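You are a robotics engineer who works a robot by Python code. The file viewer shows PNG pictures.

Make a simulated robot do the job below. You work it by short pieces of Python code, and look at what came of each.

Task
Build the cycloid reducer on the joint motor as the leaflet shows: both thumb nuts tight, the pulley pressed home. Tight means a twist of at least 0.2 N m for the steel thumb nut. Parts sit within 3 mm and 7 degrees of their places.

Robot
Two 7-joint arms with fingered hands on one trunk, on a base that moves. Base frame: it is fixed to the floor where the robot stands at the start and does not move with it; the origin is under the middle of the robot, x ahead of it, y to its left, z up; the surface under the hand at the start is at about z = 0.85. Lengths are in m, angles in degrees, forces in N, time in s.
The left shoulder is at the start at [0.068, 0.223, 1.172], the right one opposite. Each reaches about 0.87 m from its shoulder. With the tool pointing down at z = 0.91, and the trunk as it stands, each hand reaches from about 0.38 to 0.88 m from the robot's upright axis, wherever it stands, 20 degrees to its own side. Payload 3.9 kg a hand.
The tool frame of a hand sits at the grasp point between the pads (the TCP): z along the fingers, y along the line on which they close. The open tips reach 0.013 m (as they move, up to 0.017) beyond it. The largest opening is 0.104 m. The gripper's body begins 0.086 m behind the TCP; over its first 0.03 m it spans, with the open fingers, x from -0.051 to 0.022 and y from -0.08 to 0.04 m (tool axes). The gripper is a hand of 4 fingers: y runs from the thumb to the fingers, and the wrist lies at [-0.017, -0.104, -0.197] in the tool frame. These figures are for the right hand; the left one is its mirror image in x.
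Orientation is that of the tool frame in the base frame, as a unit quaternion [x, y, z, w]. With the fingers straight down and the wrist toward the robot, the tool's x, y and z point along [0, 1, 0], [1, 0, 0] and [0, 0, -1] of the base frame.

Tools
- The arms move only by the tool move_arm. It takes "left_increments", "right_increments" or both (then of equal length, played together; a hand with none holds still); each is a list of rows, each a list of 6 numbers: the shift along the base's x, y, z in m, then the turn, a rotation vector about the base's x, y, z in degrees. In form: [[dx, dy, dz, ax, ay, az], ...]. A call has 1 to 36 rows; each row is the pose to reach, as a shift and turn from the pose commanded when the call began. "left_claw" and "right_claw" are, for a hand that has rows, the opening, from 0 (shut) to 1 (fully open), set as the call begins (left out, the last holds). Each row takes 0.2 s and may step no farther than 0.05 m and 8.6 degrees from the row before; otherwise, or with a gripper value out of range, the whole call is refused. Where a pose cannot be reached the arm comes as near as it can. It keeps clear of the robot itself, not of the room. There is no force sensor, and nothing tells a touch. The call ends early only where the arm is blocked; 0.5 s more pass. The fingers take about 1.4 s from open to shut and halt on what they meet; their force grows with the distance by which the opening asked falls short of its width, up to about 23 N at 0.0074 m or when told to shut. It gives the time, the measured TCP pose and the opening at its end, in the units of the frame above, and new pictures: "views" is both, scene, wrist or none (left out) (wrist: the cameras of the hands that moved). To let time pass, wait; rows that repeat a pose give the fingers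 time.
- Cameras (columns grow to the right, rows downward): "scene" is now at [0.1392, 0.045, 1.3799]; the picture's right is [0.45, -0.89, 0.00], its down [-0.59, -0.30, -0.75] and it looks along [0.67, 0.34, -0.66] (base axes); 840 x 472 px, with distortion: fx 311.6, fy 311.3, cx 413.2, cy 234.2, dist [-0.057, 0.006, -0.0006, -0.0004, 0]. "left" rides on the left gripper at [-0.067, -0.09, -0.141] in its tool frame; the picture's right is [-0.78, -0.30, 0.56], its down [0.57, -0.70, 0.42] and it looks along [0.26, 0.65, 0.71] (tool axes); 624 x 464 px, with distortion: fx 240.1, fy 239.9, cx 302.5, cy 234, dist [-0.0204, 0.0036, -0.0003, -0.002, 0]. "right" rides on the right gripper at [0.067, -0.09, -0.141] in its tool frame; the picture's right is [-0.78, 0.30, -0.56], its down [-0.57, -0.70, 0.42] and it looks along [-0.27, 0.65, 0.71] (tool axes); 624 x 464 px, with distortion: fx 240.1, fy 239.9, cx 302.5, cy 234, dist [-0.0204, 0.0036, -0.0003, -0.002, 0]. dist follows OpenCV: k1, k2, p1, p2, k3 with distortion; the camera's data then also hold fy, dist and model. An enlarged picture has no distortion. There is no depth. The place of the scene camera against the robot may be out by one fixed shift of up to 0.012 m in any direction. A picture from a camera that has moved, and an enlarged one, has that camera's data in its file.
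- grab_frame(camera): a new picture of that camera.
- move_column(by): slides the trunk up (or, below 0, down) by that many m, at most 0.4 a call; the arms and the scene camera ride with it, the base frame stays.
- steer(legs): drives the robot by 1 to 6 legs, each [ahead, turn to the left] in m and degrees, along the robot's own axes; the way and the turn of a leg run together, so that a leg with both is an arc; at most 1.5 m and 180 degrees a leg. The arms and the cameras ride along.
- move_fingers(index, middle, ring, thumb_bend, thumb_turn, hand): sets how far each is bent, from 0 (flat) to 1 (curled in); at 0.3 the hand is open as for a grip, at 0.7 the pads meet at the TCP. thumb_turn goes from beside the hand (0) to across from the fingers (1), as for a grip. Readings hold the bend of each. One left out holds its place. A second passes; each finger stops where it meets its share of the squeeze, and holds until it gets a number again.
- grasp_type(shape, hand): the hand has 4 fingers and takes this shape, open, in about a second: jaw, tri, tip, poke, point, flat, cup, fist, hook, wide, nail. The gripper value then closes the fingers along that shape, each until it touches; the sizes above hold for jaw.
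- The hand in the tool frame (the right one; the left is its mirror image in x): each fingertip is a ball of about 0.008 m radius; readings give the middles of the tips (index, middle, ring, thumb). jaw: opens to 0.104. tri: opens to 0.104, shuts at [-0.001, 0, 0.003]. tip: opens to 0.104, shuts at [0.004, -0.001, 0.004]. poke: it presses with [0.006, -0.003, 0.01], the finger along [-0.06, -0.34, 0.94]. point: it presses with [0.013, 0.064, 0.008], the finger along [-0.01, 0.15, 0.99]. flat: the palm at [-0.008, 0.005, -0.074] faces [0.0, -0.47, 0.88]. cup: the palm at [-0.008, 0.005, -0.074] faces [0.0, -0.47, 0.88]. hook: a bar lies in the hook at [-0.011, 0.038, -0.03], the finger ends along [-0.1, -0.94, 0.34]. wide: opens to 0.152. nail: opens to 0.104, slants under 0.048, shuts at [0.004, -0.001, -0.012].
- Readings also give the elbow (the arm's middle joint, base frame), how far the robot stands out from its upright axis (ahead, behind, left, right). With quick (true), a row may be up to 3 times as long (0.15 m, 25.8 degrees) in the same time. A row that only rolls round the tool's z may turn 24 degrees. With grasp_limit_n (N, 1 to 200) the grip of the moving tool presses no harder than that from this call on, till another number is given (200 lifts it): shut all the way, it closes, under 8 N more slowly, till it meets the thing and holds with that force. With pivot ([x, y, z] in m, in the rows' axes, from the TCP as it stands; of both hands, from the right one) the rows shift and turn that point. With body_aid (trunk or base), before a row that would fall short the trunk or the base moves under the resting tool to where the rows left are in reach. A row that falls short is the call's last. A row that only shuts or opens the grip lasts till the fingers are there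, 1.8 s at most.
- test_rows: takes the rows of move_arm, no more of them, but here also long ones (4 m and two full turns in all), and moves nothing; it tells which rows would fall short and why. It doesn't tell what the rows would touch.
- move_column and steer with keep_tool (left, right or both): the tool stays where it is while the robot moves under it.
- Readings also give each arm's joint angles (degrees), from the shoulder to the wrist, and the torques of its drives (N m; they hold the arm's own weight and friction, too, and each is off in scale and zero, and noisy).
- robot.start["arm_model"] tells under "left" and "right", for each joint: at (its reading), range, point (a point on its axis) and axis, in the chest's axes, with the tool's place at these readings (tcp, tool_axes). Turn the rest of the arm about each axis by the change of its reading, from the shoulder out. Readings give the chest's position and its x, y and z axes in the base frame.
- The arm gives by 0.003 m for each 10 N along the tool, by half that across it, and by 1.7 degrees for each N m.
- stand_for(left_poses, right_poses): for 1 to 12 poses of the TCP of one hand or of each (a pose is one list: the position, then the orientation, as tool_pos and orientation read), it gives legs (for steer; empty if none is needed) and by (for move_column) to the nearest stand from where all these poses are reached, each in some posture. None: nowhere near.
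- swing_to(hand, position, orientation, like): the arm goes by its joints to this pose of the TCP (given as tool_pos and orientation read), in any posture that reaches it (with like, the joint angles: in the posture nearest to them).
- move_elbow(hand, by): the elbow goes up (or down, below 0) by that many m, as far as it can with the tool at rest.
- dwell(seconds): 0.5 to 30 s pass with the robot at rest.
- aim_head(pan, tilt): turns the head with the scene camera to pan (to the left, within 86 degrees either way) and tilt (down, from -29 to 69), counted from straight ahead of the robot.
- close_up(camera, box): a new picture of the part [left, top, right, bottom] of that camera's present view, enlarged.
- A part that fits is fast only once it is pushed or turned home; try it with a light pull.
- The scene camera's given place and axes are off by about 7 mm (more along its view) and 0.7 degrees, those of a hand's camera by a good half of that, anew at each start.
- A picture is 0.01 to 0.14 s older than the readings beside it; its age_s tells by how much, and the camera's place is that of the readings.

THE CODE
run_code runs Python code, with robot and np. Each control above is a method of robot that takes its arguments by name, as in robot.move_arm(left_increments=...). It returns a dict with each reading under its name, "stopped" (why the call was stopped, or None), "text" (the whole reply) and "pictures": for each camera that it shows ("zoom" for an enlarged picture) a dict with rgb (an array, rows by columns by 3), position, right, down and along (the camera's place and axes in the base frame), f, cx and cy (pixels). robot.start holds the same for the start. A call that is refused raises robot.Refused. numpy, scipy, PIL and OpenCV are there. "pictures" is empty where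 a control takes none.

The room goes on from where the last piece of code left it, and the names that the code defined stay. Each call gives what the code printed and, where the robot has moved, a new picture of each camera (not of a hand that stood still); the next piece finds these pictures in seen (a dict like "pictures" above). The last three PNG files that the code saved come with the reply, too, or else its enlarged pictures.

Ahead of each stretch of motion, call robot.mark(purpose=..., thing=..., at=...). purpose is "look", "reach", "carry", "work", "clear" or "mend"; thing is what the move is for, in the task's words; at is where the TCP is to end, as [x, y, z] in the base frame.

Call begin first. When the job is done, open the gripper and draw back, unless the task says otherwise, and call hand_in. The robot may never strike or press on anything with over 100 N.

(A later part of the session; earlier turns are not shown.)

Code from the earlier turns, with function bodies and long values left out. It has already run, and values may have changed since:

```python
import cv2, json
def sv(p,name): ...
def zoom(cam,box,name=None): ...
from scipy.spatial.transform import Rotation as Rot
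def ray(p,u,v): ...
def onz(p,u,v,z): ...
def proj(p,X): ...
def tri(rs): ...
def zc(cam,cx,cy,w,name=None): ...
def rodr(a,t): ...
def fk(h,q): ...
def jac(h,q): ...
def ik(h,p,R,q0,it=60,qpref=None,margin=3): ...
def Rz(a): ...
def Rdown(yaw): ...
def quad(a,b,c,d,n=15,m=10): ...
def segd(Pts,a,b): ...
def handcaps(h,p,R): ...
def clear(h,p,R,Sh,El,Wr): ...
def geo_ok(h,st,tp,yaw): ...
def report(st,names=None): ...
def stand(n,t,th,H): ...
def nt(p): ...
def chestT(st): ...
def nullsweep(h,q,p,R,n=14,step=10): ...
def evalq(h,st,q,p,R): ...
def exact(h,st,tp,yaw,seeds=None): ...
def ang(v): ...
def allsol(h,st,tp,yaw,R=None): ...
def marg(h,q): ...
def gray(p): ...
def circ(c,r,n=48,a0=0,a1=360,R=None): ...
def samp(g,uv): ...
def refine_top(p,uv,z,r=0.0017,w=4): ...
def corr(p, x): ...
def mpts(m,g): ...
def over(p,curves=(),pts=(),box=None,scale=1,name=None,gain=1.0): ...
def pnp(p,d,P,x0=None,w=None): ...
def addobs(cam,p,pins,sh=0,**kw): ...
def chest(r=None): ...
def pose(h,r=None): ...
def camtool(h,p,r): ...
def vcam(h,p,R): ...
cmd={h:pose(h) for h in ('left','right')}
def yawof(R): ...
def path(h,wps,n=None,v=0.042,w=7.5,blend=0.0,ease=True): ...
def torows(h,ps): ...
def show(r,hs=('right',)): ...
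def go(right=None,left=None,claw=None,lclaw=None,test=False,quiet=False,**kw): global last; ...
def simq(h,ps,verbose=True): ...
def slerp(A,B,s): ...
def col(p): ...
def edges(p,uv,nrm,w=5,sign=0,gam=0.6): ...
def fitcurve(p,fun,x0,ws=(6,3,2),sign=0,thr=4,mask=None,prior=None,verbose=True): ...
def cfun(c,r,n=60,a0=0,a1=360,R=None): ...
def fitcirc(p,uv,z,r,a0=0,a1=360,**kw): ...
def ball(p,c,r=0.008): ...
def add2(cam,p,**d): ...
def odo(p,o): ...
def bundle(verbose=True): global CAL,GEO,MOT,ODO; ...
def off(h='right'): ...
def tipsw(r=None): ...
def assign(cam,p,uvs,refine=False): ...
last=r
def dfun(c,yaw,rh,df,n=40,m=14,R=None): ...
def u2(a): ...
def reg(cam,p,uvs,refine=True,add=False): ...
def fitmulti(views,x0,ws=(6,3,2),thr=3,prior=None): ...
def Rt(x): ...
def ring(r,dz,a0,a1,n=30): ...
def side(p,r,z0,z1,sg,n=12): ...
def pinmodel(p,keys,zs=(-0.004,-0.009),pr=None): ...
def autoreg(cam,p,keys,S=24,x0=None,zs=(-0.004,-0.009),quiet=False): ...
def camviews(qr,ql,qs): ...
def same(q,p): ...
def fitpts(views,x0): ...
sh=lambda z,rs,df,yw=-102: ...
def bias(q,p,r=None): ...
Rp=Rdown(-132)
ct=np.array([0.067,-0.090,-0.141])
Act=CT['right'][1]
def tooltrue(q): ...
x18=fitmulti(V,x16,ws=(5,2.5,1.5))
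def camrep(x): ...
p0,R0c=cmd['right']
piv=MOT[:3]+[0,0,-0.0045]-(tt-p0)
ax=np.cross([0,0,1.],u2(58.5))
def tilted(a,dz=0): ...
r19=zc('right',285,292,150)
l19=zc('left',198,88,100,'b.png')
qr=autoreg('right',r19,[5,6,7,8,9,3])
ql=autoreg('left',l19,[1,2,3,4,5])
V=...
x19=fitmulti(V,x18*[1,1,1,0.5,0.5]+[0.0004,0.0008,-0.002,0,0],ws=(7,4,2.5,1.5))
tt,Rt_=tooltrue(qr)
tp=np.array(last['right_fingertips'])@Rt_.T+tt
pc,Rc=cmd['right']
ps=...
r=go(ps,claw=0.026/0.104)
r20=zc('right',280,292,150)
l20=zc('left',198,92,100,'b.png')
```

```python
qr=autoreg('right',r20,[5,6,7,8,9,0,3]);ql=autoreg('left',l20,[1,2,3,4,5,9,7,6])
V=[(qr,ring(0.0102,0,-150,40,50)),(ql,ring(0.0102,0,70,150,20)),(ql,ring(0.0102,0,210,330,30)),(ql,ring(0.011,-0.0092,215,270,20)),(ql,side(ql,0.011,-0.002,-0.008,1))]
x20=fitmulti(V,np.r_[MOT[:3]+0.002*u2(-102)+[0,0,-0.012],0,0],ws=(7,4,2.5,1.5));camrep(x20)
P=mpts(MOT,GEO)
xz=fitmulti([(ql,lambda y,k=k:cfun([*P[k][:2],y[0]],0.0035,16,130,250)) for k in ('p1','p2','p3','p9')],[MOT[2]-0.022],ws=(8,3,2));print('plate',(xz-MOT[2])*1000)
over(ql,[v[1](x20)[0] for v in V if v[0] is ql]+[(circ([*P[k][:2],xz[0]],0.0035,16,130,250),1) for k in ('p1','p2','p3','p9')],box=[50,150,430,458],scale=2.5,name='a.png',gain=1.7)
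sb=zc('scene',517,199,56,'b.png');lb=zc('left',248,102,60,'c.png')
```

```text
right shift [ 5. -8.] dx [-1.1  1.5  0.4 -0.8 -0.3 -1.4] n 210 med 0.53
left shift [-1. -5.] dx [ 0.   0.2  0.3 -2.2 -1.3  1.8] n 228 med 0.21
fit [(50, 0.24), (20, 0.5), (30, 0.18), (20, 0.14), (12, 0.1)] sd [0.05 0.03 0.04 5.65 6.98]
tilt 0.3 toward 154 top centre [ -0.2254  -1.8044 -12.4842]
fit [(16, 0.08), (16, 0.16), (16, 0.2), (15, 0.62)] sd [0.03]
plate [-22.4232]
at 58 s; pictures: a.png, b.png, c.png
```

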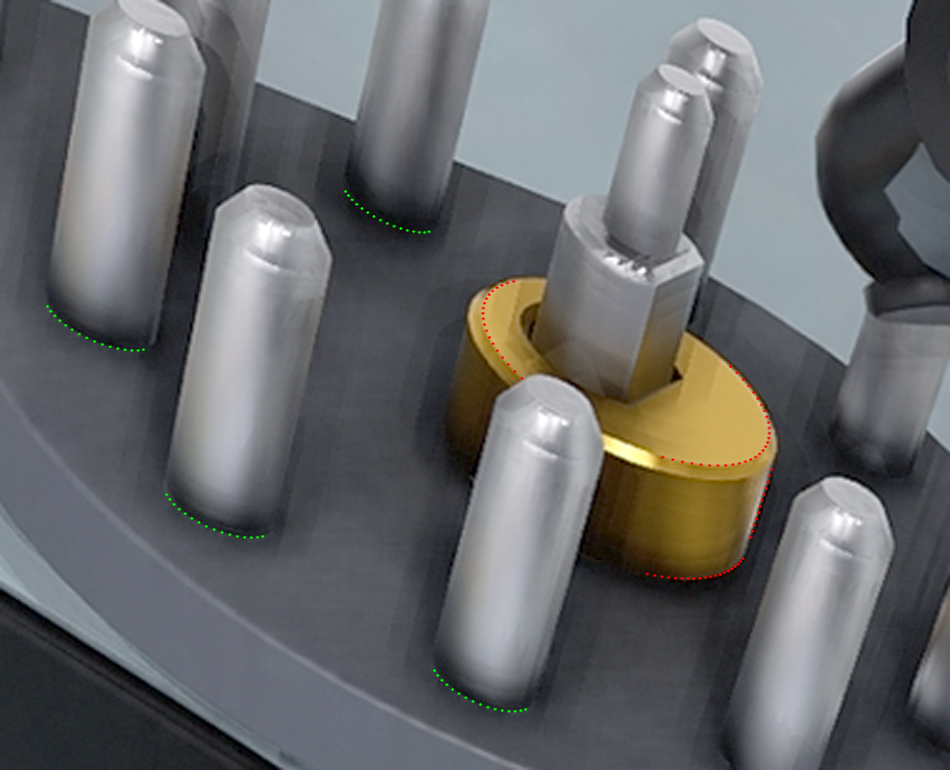

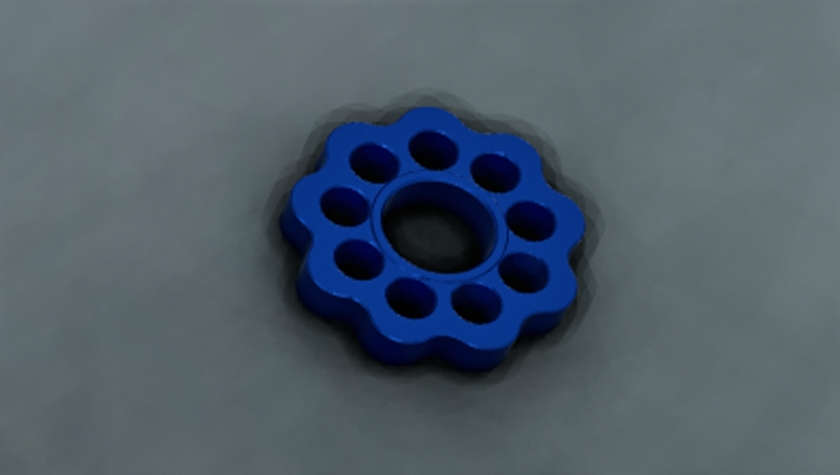

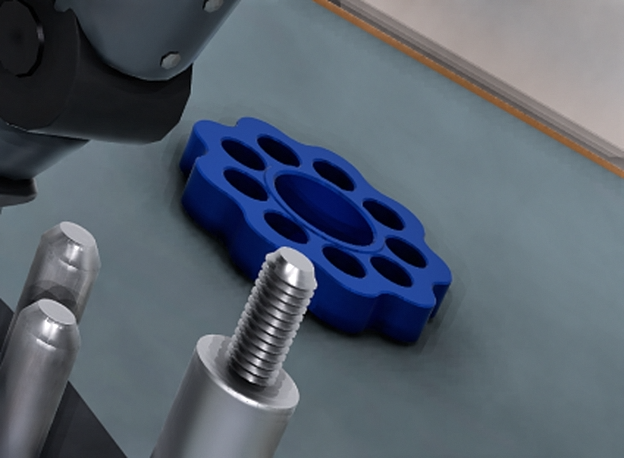

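```python
def cyc(R=0.0319,r=0.0038,e=0.0019,n=360):
    t=np.linspace(0,2*np.pi,n,endpoint=False);N=10
    c=np.stack([R*np.cos(t)-e*np.cos(N*t),R*np.sin(t)-e*np.sin(N*t)],1);d=np.stack([-R*np.sin(t)+e*N*np.sin(N*t),R*np.cos(t)-e*N*np.cos(N*t)],1);d/=np.linalg.norm(d,axis=1)[:,None]
    p=c+r*np.stack([-d[:,1],d[:,0]],1);z=np.zeros((n,1))
    return np.hstack([p,z]),np.hstack([d,z])    # a valley lies at angle 0
def place(x,XT,dz=0):
    Q=Rt(x)@Rz(np.degrees(x[5]));return (XT[0]+[0,0,dz])@Q.T+x[:3],XT[1]@Q.T
def holes(rc,rh,ph,n=16,ks=range(9)):
    a=[cfun(rc*u2(ph+40*k),rh,n) for k in ks];return np.vstack([b[0] for b in a]),np.vstack([b[1] for b in a])
qsb=corr(sb,CAL['scene']);qlb=same(ql,lb)
hs=[(432,148),(493,172),(530,220),(524,272),(476,302),(411,298),(358,259),(344,205),(373,162)]
H=np.array([onz(qsb,*u,0.858) for u in hs]);c=H.mean(0);print(c,np.linalg.norm(H-c,axis=1),[round(ang(h-c)%40,1) for h in H])
ph=np.mean([ang(h-c)%40 for h in H])
x0=np.r_[c,0,0,np.radians(ph-20),0.0195,0.0052,0.0115]
fun=lambda x:place(x,tuple(np.vstack(a) for a in zip(holes(x[6],x[7],20),cfun([0,0,0],x[8],40))))
xb=fitmulti([(qsb,fun),(qlb,fun)],x0,ws=(8,4,2),thr=2,prior=np.array([1,1,1,1e-4,1e-4,1,1,1,1]));print(xb*1000,np.degrees(xb[5]))
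over(qsb,[fun(xb)[0],(place(xb,cyc(n=180))[0],1)],box=[260,80,620,390],scale=2.6,name='a.png',gain=1.7)
over(qlb,[fun(xb)[0],(place(xb,cyc(n=180))[0],1),(place(xb,cyc(n=180),-0.0095)[0],4)],box=[160,90,480,370],scale=2.8,name='b.png',gain=1.7);
```

```text
[0.7155 0.4487 0.858 ] [0.0194 0.0189 0.019  0.0193 0.019  0.0192 0.0191 0.019  0.0192] [np.float64(3.2), np.float64(3.4), np.float64(2.9), np.float64(3.0), np.float64(3.2), np.float64(3.6), np.float64(3.3), np.float64(2.7), np.float64(2.9)]
fit [(184, 0.34), (184, 0.48)] sd [0.06 0.03 0.04 0.14 0.14 1.69 0.03 0.02 0.05]
[ 715.9386  448.6265  857.2589    0.0045    0.0033 -296.6545   19.0583    4.8446   11.2523] -16.997050016459692
at 58 s; pictures: a.png, b.png
```

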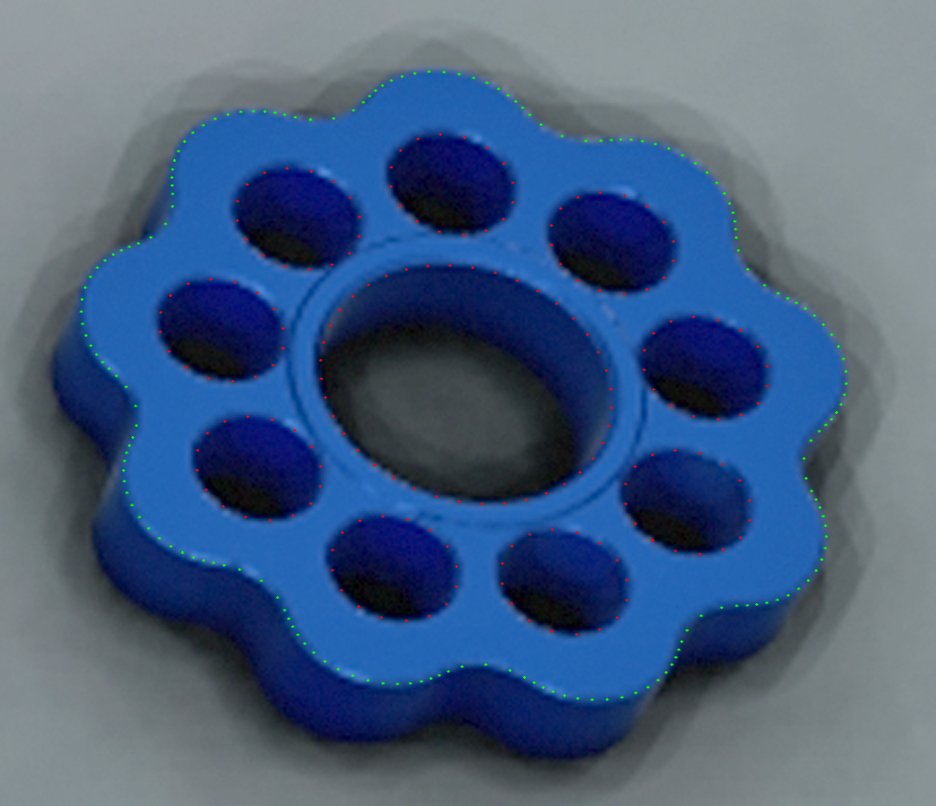

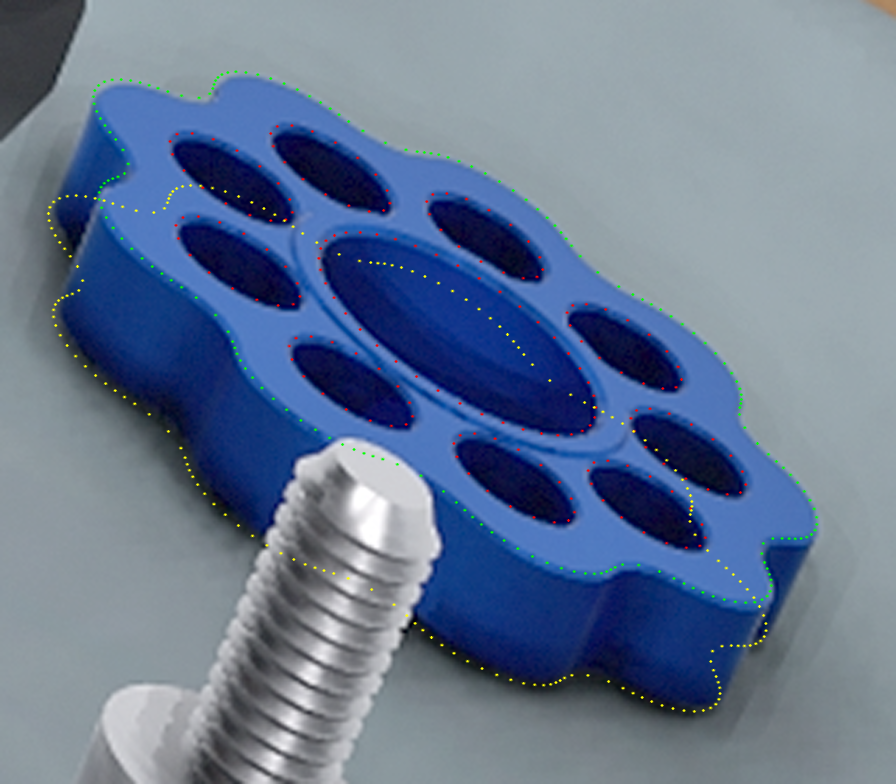

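```python
bc=xb[:3].copy();Rg=Rdown(3);tg=bc-Rg@np.array([0,0.0005,0])-np.array([-0.0008,0.0015,0]);p0=cmd['right'][0]
ps=path('right',[(p0+[0.005,0,0.035],Rdown(-125)),(np.r_[p0[:2]*0.35+tg[:2]*0.65,1.0],Rdown(-35)),(np.r_[tg[:2],0.90],Rg)],blend=2)
print(len(ps),simq('right',ps,False))
robot.mark(purpose='reach',thing='blue disc',at=[tg[0],tg[1],0.863])
r=go(ps,claw=0.6)
r=robot.grasp_type(shape='tri',hand='right');last=r
r=go(path('right',[(np.r_[tg[:2],0.876],Rg)],n=5),claw=0.063/0.104);st21=r
r21=zc('right',290,290,170);over(r21,name='a.png',gain=1.5);l21=zc('left',250,90,90,'b.png');s21=zc('scene',517,195,70,'c.png')
```

```text
23 (array([  35.2975,   81.4364,  -81.4205,   85.8532, -140.8533,   52.5607,  -57.5179]), np.float64(0.07325505984242399))
["right joints allow a turn about the tool's z of: [120.0, -170.0]"]
right t=62.9 [0.7165 0.4476 0.899 ] yaw 3.0 err mm [ 0.3  0.5 -1. ] deg [-0.1  0.2 -0. ] w 0.0624 elbow [0.6257, 0.2302, 1.3781] H 1.4206
  q [35.3, 81.3, -81.4, 85.7, -140.8, 52.4, -57.7] tq [8.94, 11.9, 5.67, -0.95, -0.04, 0.51, 0.12]
  tips [[0.0102, 0.0372, 0.0042], [-0.0106, -0.0041, -0.0457], [-0.03, -0.0072, -0.0536], [0.0, -0.0404, 0.003]] [0.47, 0.93, 0.95, 0.46, 1.0]
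["right joints allow a turn about the tool's z of: [110.0, -150.0]"]
right t=65.3 [0.7153 0.448  0.8744] yaw 3.0 err mm [-0.9  0.9 -1.6] deg [ 0.1  0.2 -0. ] w 0.0632 elbow [0.624, 0.2394, 1.362] H 1.4206
  q [34.2, 77.2, -81.7, 81.0, -142.2, 51.0, -56.9] tq [8.31, 12.81, 4.67, -1.3, -0.14, 0.43, 0.13]
  tips [[0.0099, 0.0386, 0.0039], [-0.0112, 0.0384, 0.0031], [-0.0304, -0.0069, -0.0532], [-0.0002, -0.0402, 0.0038]] [0.46, 0.46, 0.95, 0.46, 0.99]
at 65 s; pictures: scene, right, a.png, b.png, c.png
```

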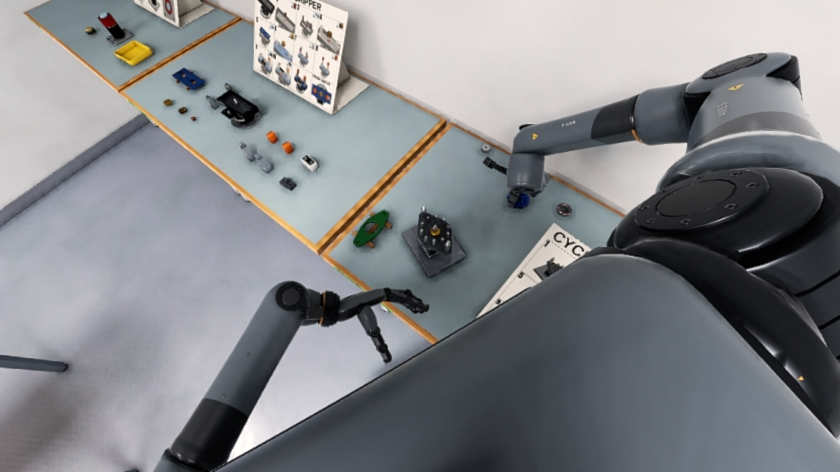

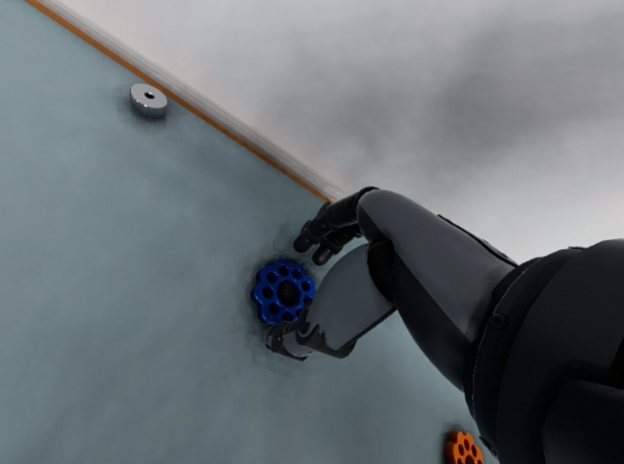

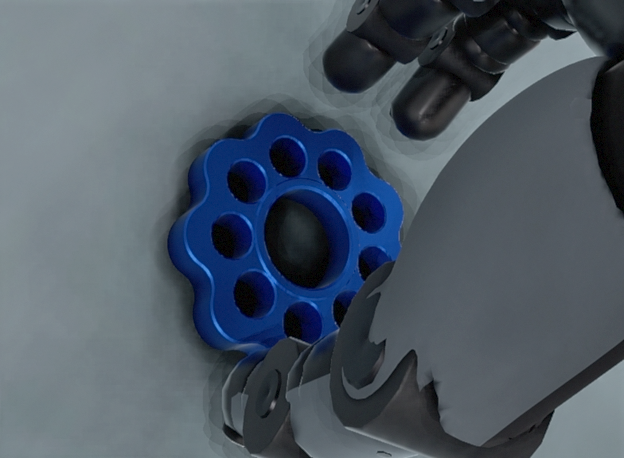

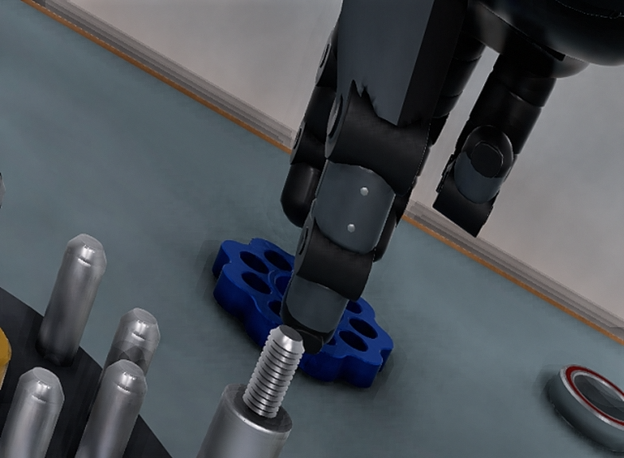

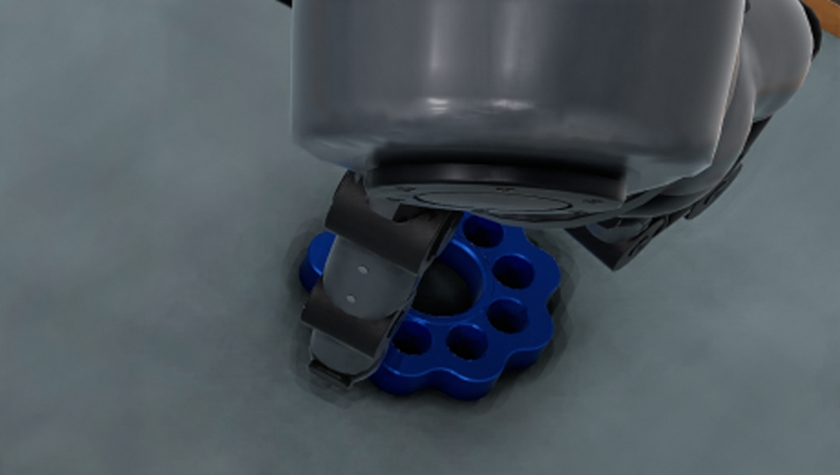

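```python
def cmdcam(p,c=None):
    t,R=c or cmd['right'];z=dict(p);A=R@Act;z['position']=t+R@ct;z['right'],z['down'],z['along']=A.T;z=corr(z,CAL['right']);col(z);return z
def visible(p,fun,x,poly=None,test=None):
    uv=proj(p,fun(x)[0]);m=test(uv) if test else np.array([cv2.pointPolygonTest(np.array(poly,np.float32),(float(a),float(b)),False)>0 for a,b in uv])
    return lambda y:tuple(a[m] for a in fun(y))
def discmodel(ph=20):
    XT=tuple(np.vstack(a) for a in zip(holes(0.01906,0.00487,ph),cfun([0,0,0],0.01128,40),cyc(r=0.00385,n=135)));return lambda x:place(x,XT)
BLUE=discmodel(20)
def coarse(p,fun,x,S=20,zfix=True):
    X,T=fun(x);uv=proj(p,X);t=proj(p,X+T*1e-4)-uv;t/=np.linalg.norm(t,axis=1)[:,None];nr=np.stack([-t[:,1],t[:,0]],1)
    c=col(p)**0.6;d=np.arange(-S,S+1,1.0);G=np.stack(np.meshgrid(d,d),-1).reshape(-1,1,2)
    sc=np.sqrt(sum(np.abs(samp(c[...,i],G+uv+nr)-samp(c[...,i],G+uv-nr)) for i in range(3))).mean(1);sh=G[sc.argmax(),0]
    y=np.array(x,float);y[:3]=onz(p,*(proj(p,x[:3])+sh),x[2]);return y
q=cmdcam(r21);f=visible(q,BLUE,xb[:6],[(150,90),(400,90),(400,240),(320,325),(250,335),(150,335)])
x=coarse(q,f,xb[:6]);x=fitmulti([(q,f)],x,ws=(4,2,1.5),thr=2,prior=np.array([1,1,1,0.005,0.005,1]))
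t,R=cmd['right'];print('disc in tool',R.T@(x[:3]-t)*1000,np.degrees(x[3:]))
over(q,[f(x)[0]],box=[150,20,500,420],scale=2.2,name='a.png',gain=1.7);
```

```text
fit [(247, 0.36)] sd [0.24 0.16 0.43 4.41 4.86 2.42]
disc in tool [ 0.2532 -0.5591 16.9575] [ -0.234    0.2328 -17.2949]
at 65 s; pictures: a.png
```

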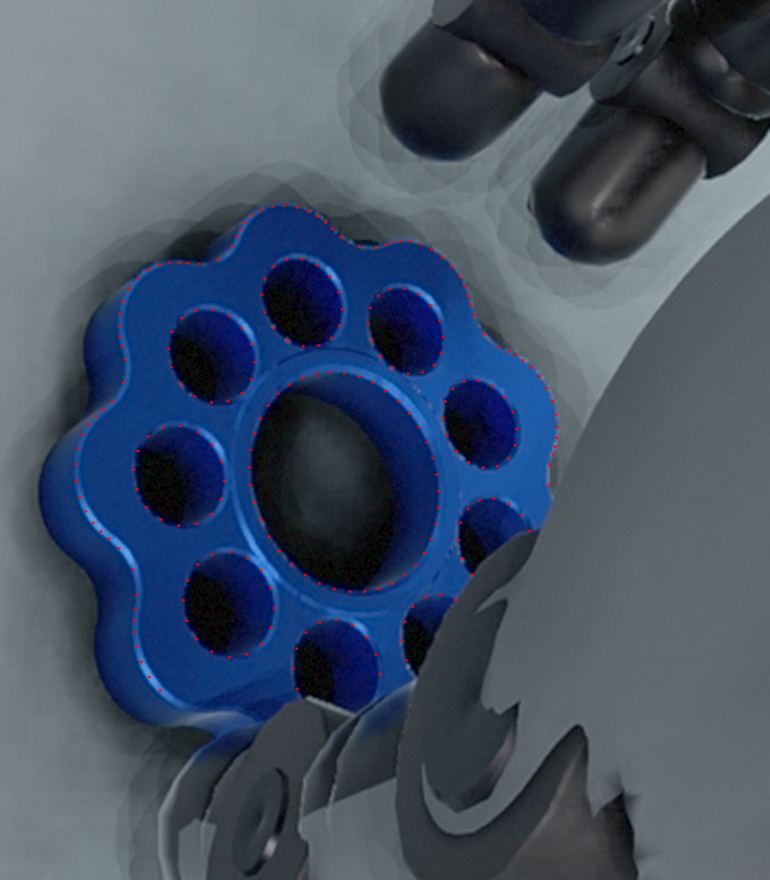

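```python
tg=t+R@np.array([0.0006,-0.0008,0.0128])
r=go(path('right',[(tg,Rg)],n=3))
r=go([cmd['right']],claw=0,grasp_limit_n=5)
r=go([(tg+[0,0,dz],Rg) for dz in (0.003,0.009,0.016)]);st22=r
r22=zc('right',295,285,170);over(r22,name='a.png',gain=1.5);l22=zc('left',250,90,90,'b.png')
q=cmdcam(r22);t,R=cmd['right'];x0=np.r_[t+R@[-0.0004,0.0003,0.004],0,0,x[5]]
f=visible(q,BLUE,x0,[(150,90),(290,90),(330,135),(385,165),(385,230),(300,320),(250,335),(150,335)])
x22=fitmulti([(q,f)],coarse(q,f,x0),ws=(4,2,1.5),thr=2);print('disc in tool',R.T@(x22[:3]-t)*1000,np.degrees(x22[3:]))
over(q,[f(x22)[0]],box=[150,20,500,420],scale=2.2,name='c.png',gain=1.7);
```

```text
["right joints allow a turn about the tool's z of: [100.0, -140.0]"]
right t=66.4 [0.715  0.4492 0.8641] yaw 3.0 err mm [-0.4  1.5  0.9] deg [ 0.1  0.2 -0. ] w 0.0633 elbow [0.6178, 0.2429, 1.3517] H 1.4206
  q [33.7, 75.0, -81.7, 78.5, -142.8, 50.3, -56.6] tq [8.24, 11.99, 4.7, -1.52, -0.19, 0.44, 0.1]
  tips [[0.0099, 0.0386, 0.0039], [-0.0108, 0.0396, 0.0043], [-0.0304, -0.0069, -0.0532], [-0.0002, -0.0402, 0.0038]] [0.46, 0.46, 0.95, 0.46, 0.99]
["right joints allow a turn about the tool's z of: [100.0, -140.0]"]
right t=67.5 [0.7152 0.4491 0.8641] yaw 3.0 err mm [-0.2  1.4  0.9] deg [ 0.1  0.2 -0. ] w 0.0493 elbow [0.6178, 0.2429, 1.3517] H 1.4206
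  q [33.7, 75.0, -81.7, 78.5, -142.9, 50.3, -56.6] tq [7.91, 12.07, 5.01, -2.14, -0.13, 0.32, 0.08]
  tips [[0.0104, 0.0314, 0.0034], [-0.0109, 0.0313, 0.0029], [-0.0299, -0.0069, -0.0553], [0.0006, -0.0342, 0.0036]] [0.52, 0.52, 0.96, 0.51, 1.0]
["right joints allow a turn about the tool's z of: [110.0, -150.0]"]
right t=68.6 [0.7139 0.4508 0.8799] yaw 3.0 err mm [-1.5  3.1  0.7] deg [ 0.1  0.2 -0. ] w 0.0479 elbow [0.6229, 0.2386, 1.3649] H 1.4206
  q [34.4, 77.8, -81.4, 82.0, -142.0, 51.6, -57.0] tq [8.47, 12.63, 5.12, -1.38, -0.06, 0.58, 0.11]
  tips [[0.0104, 0.0314, 0.0034], [-0.0112, 0.0316, 0.0046], [-0.0299, -0.0057, -0.0629], [0.0006, -0.0342, 0.0036]] [0.52, 0.52, 1.0, 0.51, 1.0]
fit [(172, 0.38)] sd [0.32 0.18 0.52 5.94 7.33 3.17]
disc in tool [-1.2971  1.358   6.8771] [  1.1659  -0.4749 -17.7388]
at 69 s; pictures: scene, right, a.png, b.png, c.png
```

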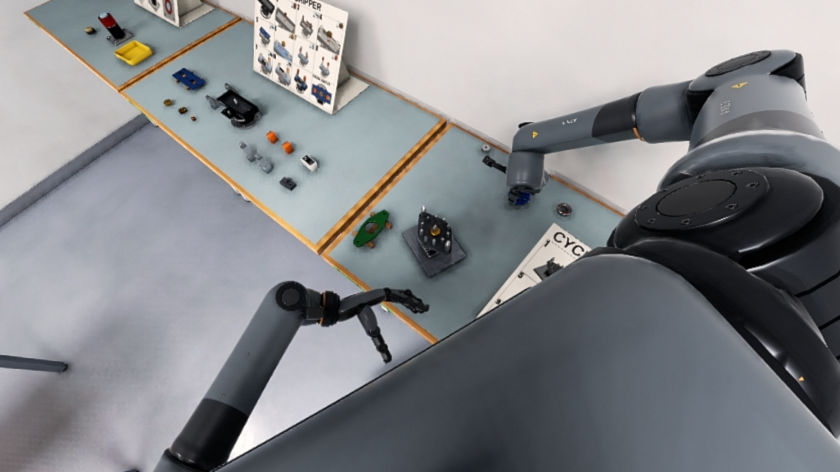

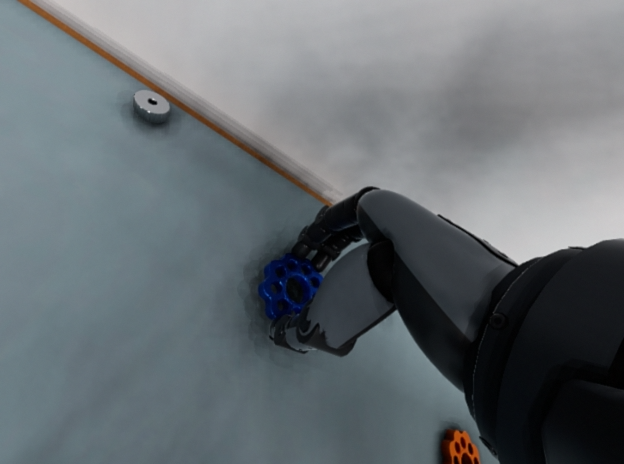

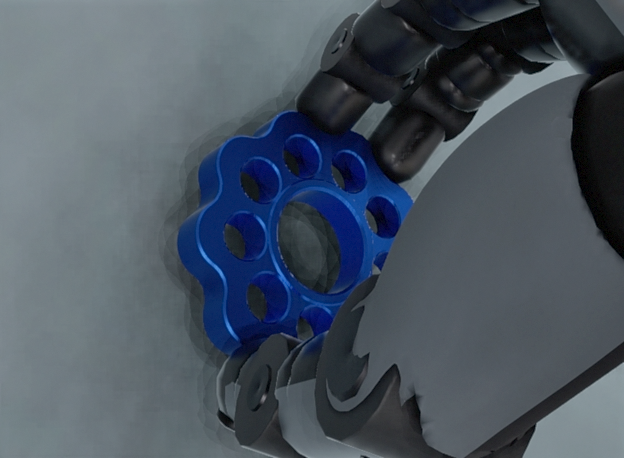

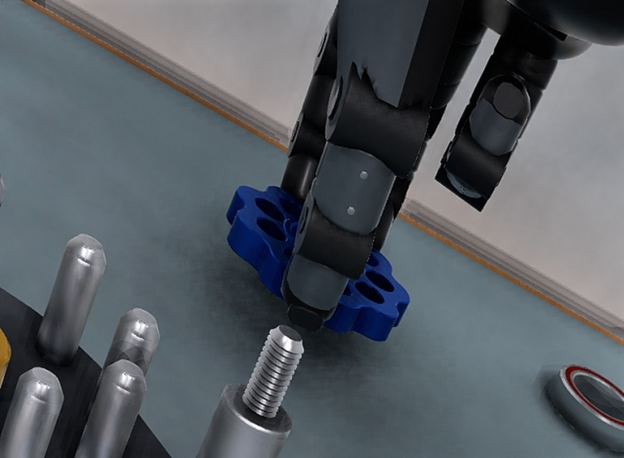

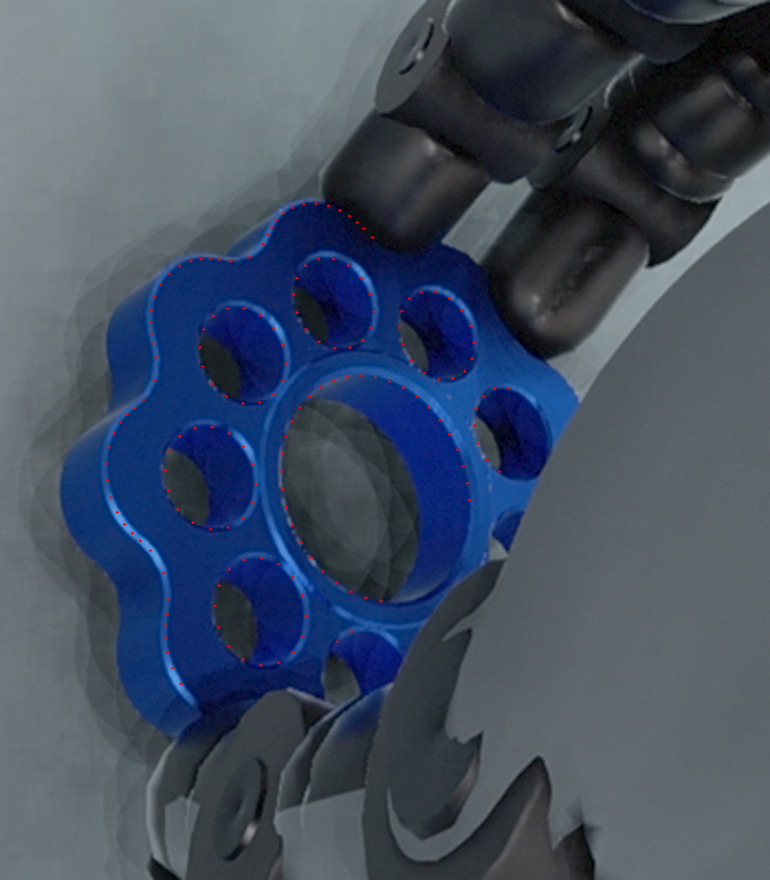

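```python
dt=np.array([-0.001,0.001,0.0063]);yw=3+(-21.9-(-17.6));Rp=Rdown(yw)
BT=MOT[:3]+0.0019*u2(-101.5)
hov=BT+[0,0,0.0235]-Rp@dt-np.array([-0.0003,0.001,0]);p0=cmd['right'][0]
ps=path('right',[(p0+[-0.02,0.003,0.05],Rg),(hov+[0.12,-0.02,0.02],Rp),(hov+[0.01,0,0.018],Rp),(hov,Rp)],v=0.028,blend=2.5)
print(len(ps),simq('right',ps,False),[p.round(3) for p,_ in ps])
robot.mark(purpose='carry',thing='blue disc',at=[hov[0],hov[1],0.961])
r=go(ps);st23=r
r23=zc('right',283,292,190);over(r23,name='a.png',gain=1.5);l23=zc('left',196,84,130,'b.png');s23=zc('scene',434,228,104,'c.png')
```

```text
18 (array([  45.8727,   61.4578,  -77.0135,  111.4007, -139.5825,   98.5506,  -34.6336]), np.float64(0.0664548995627542)) [array([0.715, 0.448, 0.88 ]), array([0.714, 0.448, 0.882]), array([0.71 , 0.448, 0.893]), array([0.701, 0.45 , 0.912]), array([0.685, 0.453, 0.931]), array([0.663, 0.458, 0.945]), array([0.64 , 0.463, 0.956]), array([0.616, 0.468, 0.968]), array([0.593, 0.473, 0.979]), array([0.569, 0.478, 0.989]), array([0.544, 0.483, 0.995]), array([0.517, 0.487, 0.996]), array([0.491, 0.492, 0.995]), array([0.466, 0.497, 0.992]), array([0.447, 0.499, 0.985]), array([0.44 , 0.5  , 0.979]), array([0.438, 0.5  , 0.977]), array([0.438, 0.5  , 0.976])]
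["right joints allow a turn about the tool's z of: [280.0, -110.0]"]
right t=72.6 [0.436  0.5005 0.9747] yaw -1.3 err mm [-2.   0.4 -1.7] deg [ 0.2 -0.   0. ] w 0.0475 elbow [0.5877, 0.3199, 1.3304] H 1.4206
  q [45.1, 61.0, -76.3, 111.2, -140.3, 98.8, -34.8] tq [10.67, 6.19, 6.32, 1.94, 0.22, 0.67, 0.08]
  tips [[0.0104, 0.0314, 0.0034], [-0.0112, 0.0316, 0.0046], [-0.0299, -0.0057, -0.0629], [0.0006, -0.0342, 0.0036]] [0.52, 0.52, 1.0, 0.51, 1.0]
at 73 s; pictures: scene, right, a.png, b.png, c.png
```

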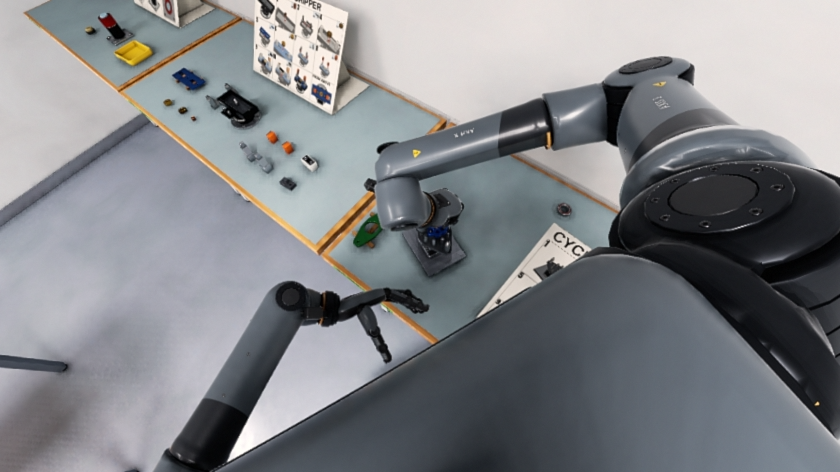

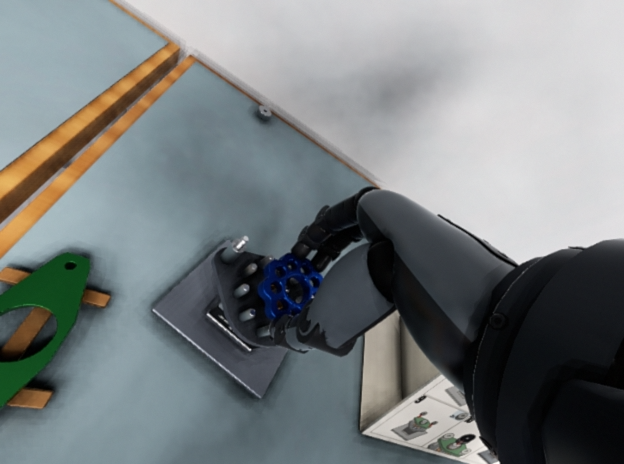

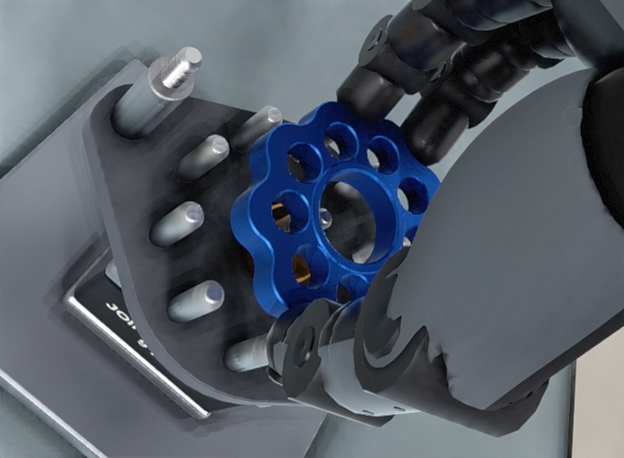

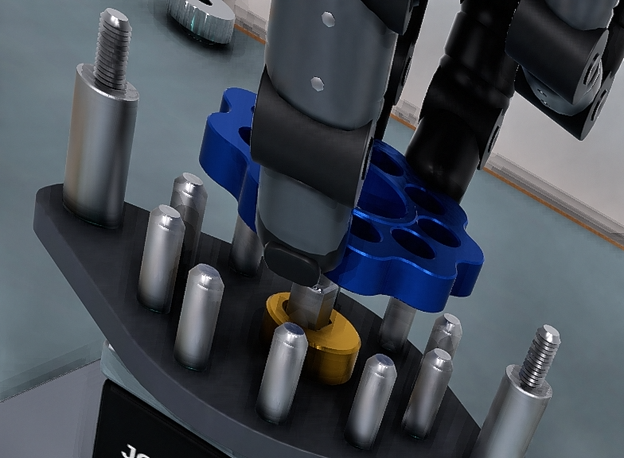

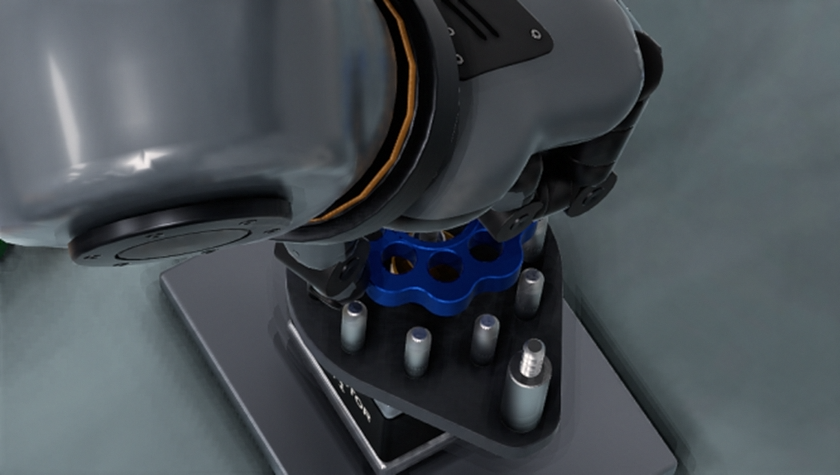

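```python
qr=autoreg('right',r23,[9,0,1,2,'sL']if False else [9,0,1,2]);ql=autoreg('left',l23,[0,1,2,3,4,5,6]);qs=autoreg('scene',s23,[3,4,5,6])
tt,Rt_=tooltrue(qr);x0=np.r_[tt+Rt_@dt,0,0,np.radians(-21.9)]
def discviews(qr,ql,qs,x0,pr,pl,ps_,M=BLUE):
    V=[(qr,visible(qr,M,x0,pr))]
    for q,polys in ((ql,pl),(qs,ps_)):
        for poly in polys: V.append((q,visible(q,M,x0,poly)))
    return V
pr23=[(200,85),(325,85),(360,135),(415,175),(410,235),(340,285),(270,300),(200,300)]
V=discviews(qr,ql,qs,x0,pr23,[[(190,70),(250,70),(245,200),(190,200)],[(385,135),(405,185),(490,205),(490,320),(355,300),(360,200)]],[[(375,240),(470,235),(530,235),(530,320),(370,320)]])
x23=fitmulti(V,x0,ws=(6,3,2,1.5),thr=2)
def discrep(x,T=None,yaw=-21.9):
    T=BT if T is None else T
    print('centre-target',((x[:3]-T)*1000).round(2),'tilt',np.degrees(x[3:5]).round(2),'yaw err %.2f'%(np.degrees(x[5])-yaw))
discrep(x23);print('in tool',Rt_.T@(x23[:3]-tt)*1000)
for q,bx,nm in ((qr,[200,70,480,340],'a.png'),(ql,[180,70,500,330],'b.png'),(qs,[340,200,560,340],'c.png')):
    over(q,[v[1](x23)[0] for v in V if v[0] is q],box=bx,scale=3,name=nm,gain=1.7)
```

```text
right shift [2. 0.] dx [-0.5  0.1 -0.1  0.2  0.7  2.3] n 120 med 0.33
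left shift [-1. -4.] dx [-0.   0.8  0.4 -1.  -1.4  2.7] n 209 med 0.17
scene shift [ 0. -2.] dx [ 0.   0.2  0.2 -0.7 -0.  -0.1] n 120 med 0.3
fit [(168, 0.34), (31, 0.55), (135, 0.51), (92, 0.66)] sd [0.05 0.03 0.05 2.16 2.3  2.25]
centre-target [-2.65 -0.63 23.22] tilt [1.42 0.22] yaw err -0.12
in tool [-0.564   0.4664  5.344 ]
at 73 s; pictures: a.png, b.png, c.png
```

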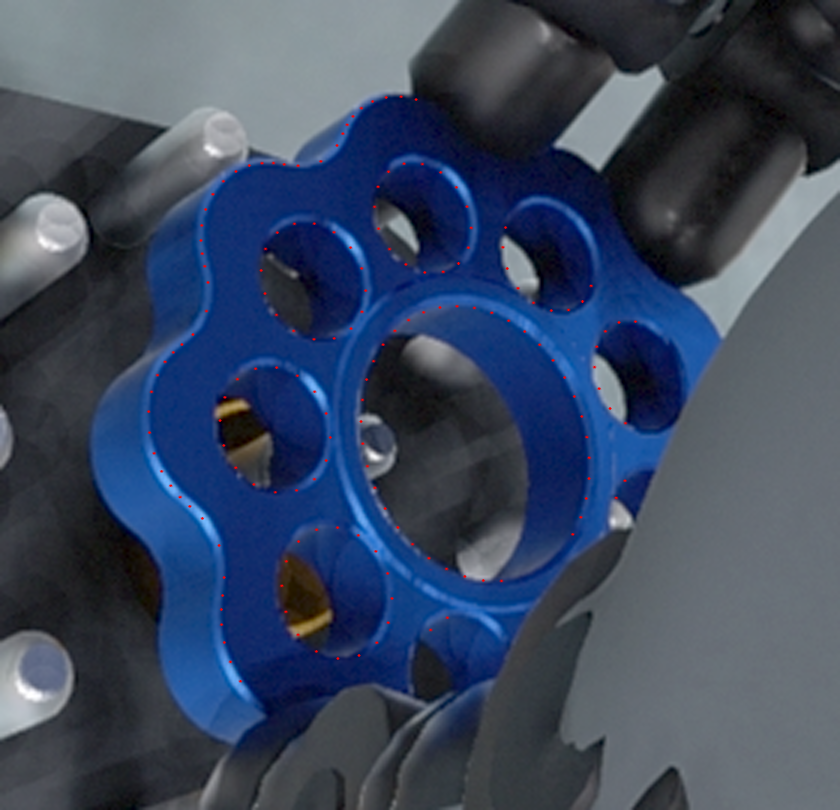

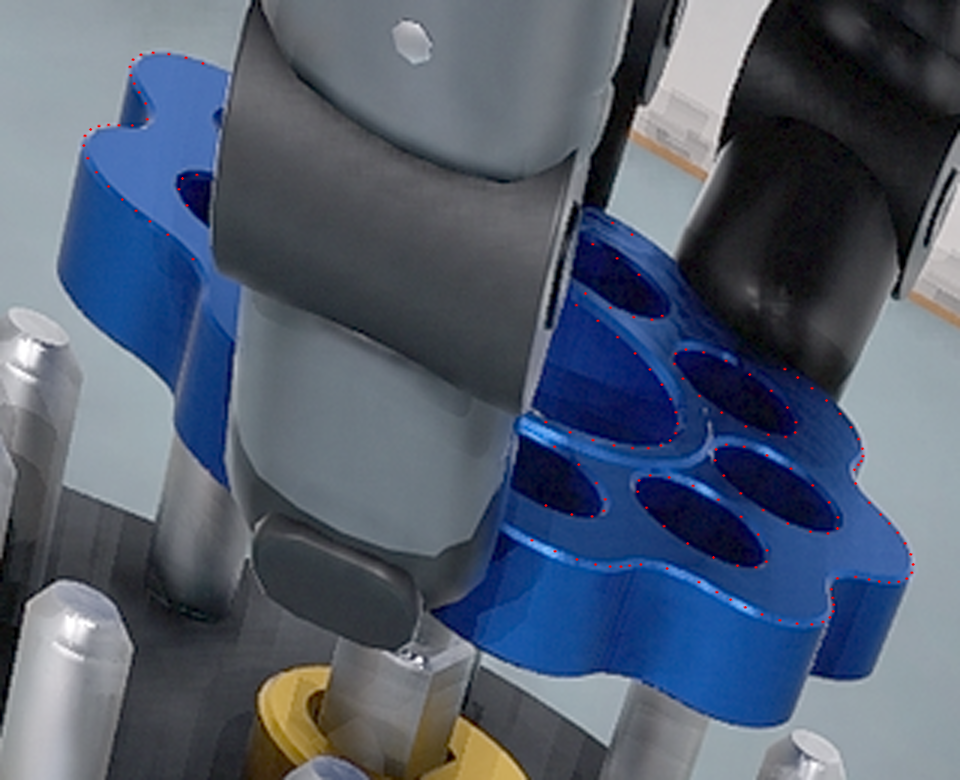

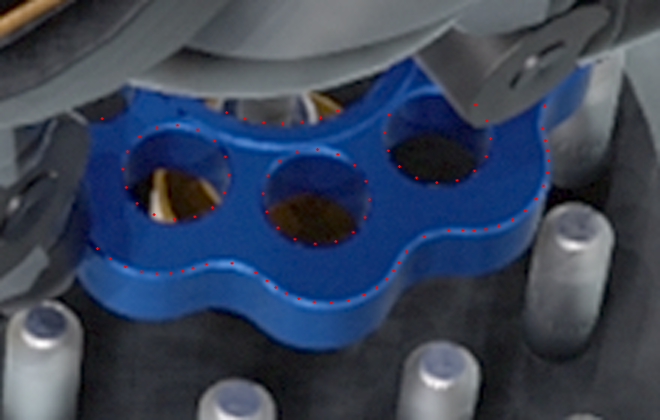

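```python
def adjust(x,dp,dyaw=0,level=1.0,tt=None):
    """command that moves the held thing's point x[:3] by dp, levels it and turns it"""
    p,R=cmd['right'];arm=(x[:3]-tt)
    Q=Rz(dyaw)@Rot.from_rotvec([-x[3]*level,-x[4]*level,0]).as_matrix()
    return p+arm-Q@arm+np.array(dp),Q@R
pn,Rp=adjust(x23,[BT[0]-x23[0],BT[1]-x23[1],-0.0125],0.1,0.8,tt)
r=go(path('right',[(pn+[0,0,0.005],Rp),(pn,Rp)],n=4));st24=r
def look3(rb=(283,292,190),lb=(196,84,130),sb=(434,228,104),save=True):
    a=zc('right',*rb);b=zc('left',*lb);c=zc('scene',*sb)
    if save: over(a,name='a.png',gain=1.5);sv(b,'b.png');sv(c,'c.png')
    return a,b,c
r24,l24,s24=look3()
qr=autoreg('right',r24,[9,0,1,2]);ql=autoreg('left',l24,[1,2,3,4,5]);qs=autoreg('scene',s24,[3,4,5,6])
tt,Rt_=tooltrue(qr);dt=np.array([-0.00056,0.00047,0.00534]);x0=np.r_[tt+Rt_@dt,0,0,np.radians(-21.9)]
sh=lambda poly,d:[(a+d[0],b+d[1]) for a,b in poly]
dl=proj(ql,x0[:3])-proj(ql,x23[:3]);ds=proj(qs,x0[:3])-proj(qs,x23[:3])
PL=[[(190,70),(250,70),(245,200),(190,200)],[(385,135),(405,185),(490,205),(490,320),(355,300),(360,200)]];PS=[[(375,240),(470,235),(530,235),(530,320),(370,320)]]
V=discviews(qr,ql,qs,x0,pr23,[sh(p,dl) for p in PL],[sh(p,ds) for p in PS]);x24=fitmulti(V,x0,ws=(5,3,2,1.5),thr=2);discrep(x24)
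```

```text
["right joints allow a turn about the tool's z of: [280.0, -170.0]"]
right t=73.6 [0.4406 0.5012 0.9619] yaw -1.3 err mm [ 0.   0.4 -2. ] deg [ 0.1  0.1 -0.1] w 0.0475 elbow [0.5835, 0.3212, 1.3263] H 1.4206
  q [44.8, 59.8, -76.8, 108.5, -140.4, 97.8, -36.0] tq [10.49, 6.28, 6.37, 1.92, 0.24, 0.68, 0.1]
  tips [[0.0104, 0.0314, 0.0034], [-0.0112, 0.0316, 0.0046], [-0.0299, -0.0057, -0.0629], [0.0006, -0.0342, 0.0036]] [0.52, 0.52, 1.0, 0.51, 1.0]
right shift [3. 2.] dx [-0.9 -0.3 -0.   0.5  0.9  2.4] n 116 med 0.42
left shift [-1. -4.] dx [ 0.1  1.   0.3 -0.5 -1.4  2.4] n 144 med 0.22
scene shift [ 0. -2.] dx [ 0.1  0.3  1.6 -0.8 -0.1 -1.1] n 118 med 0.31
fit [(167, 0.42), (28, 0.53), (125, 0.52), (87, 0.55)] sd [0.06 0.03 0.06 2.32 2.85 2.36]
centre-target [ 1.17  0.49 10.98] tilt [0.1  0.18] yaw err -0.07
at 74 s; pictures: scene, right, a.png, b.png, c.png
```

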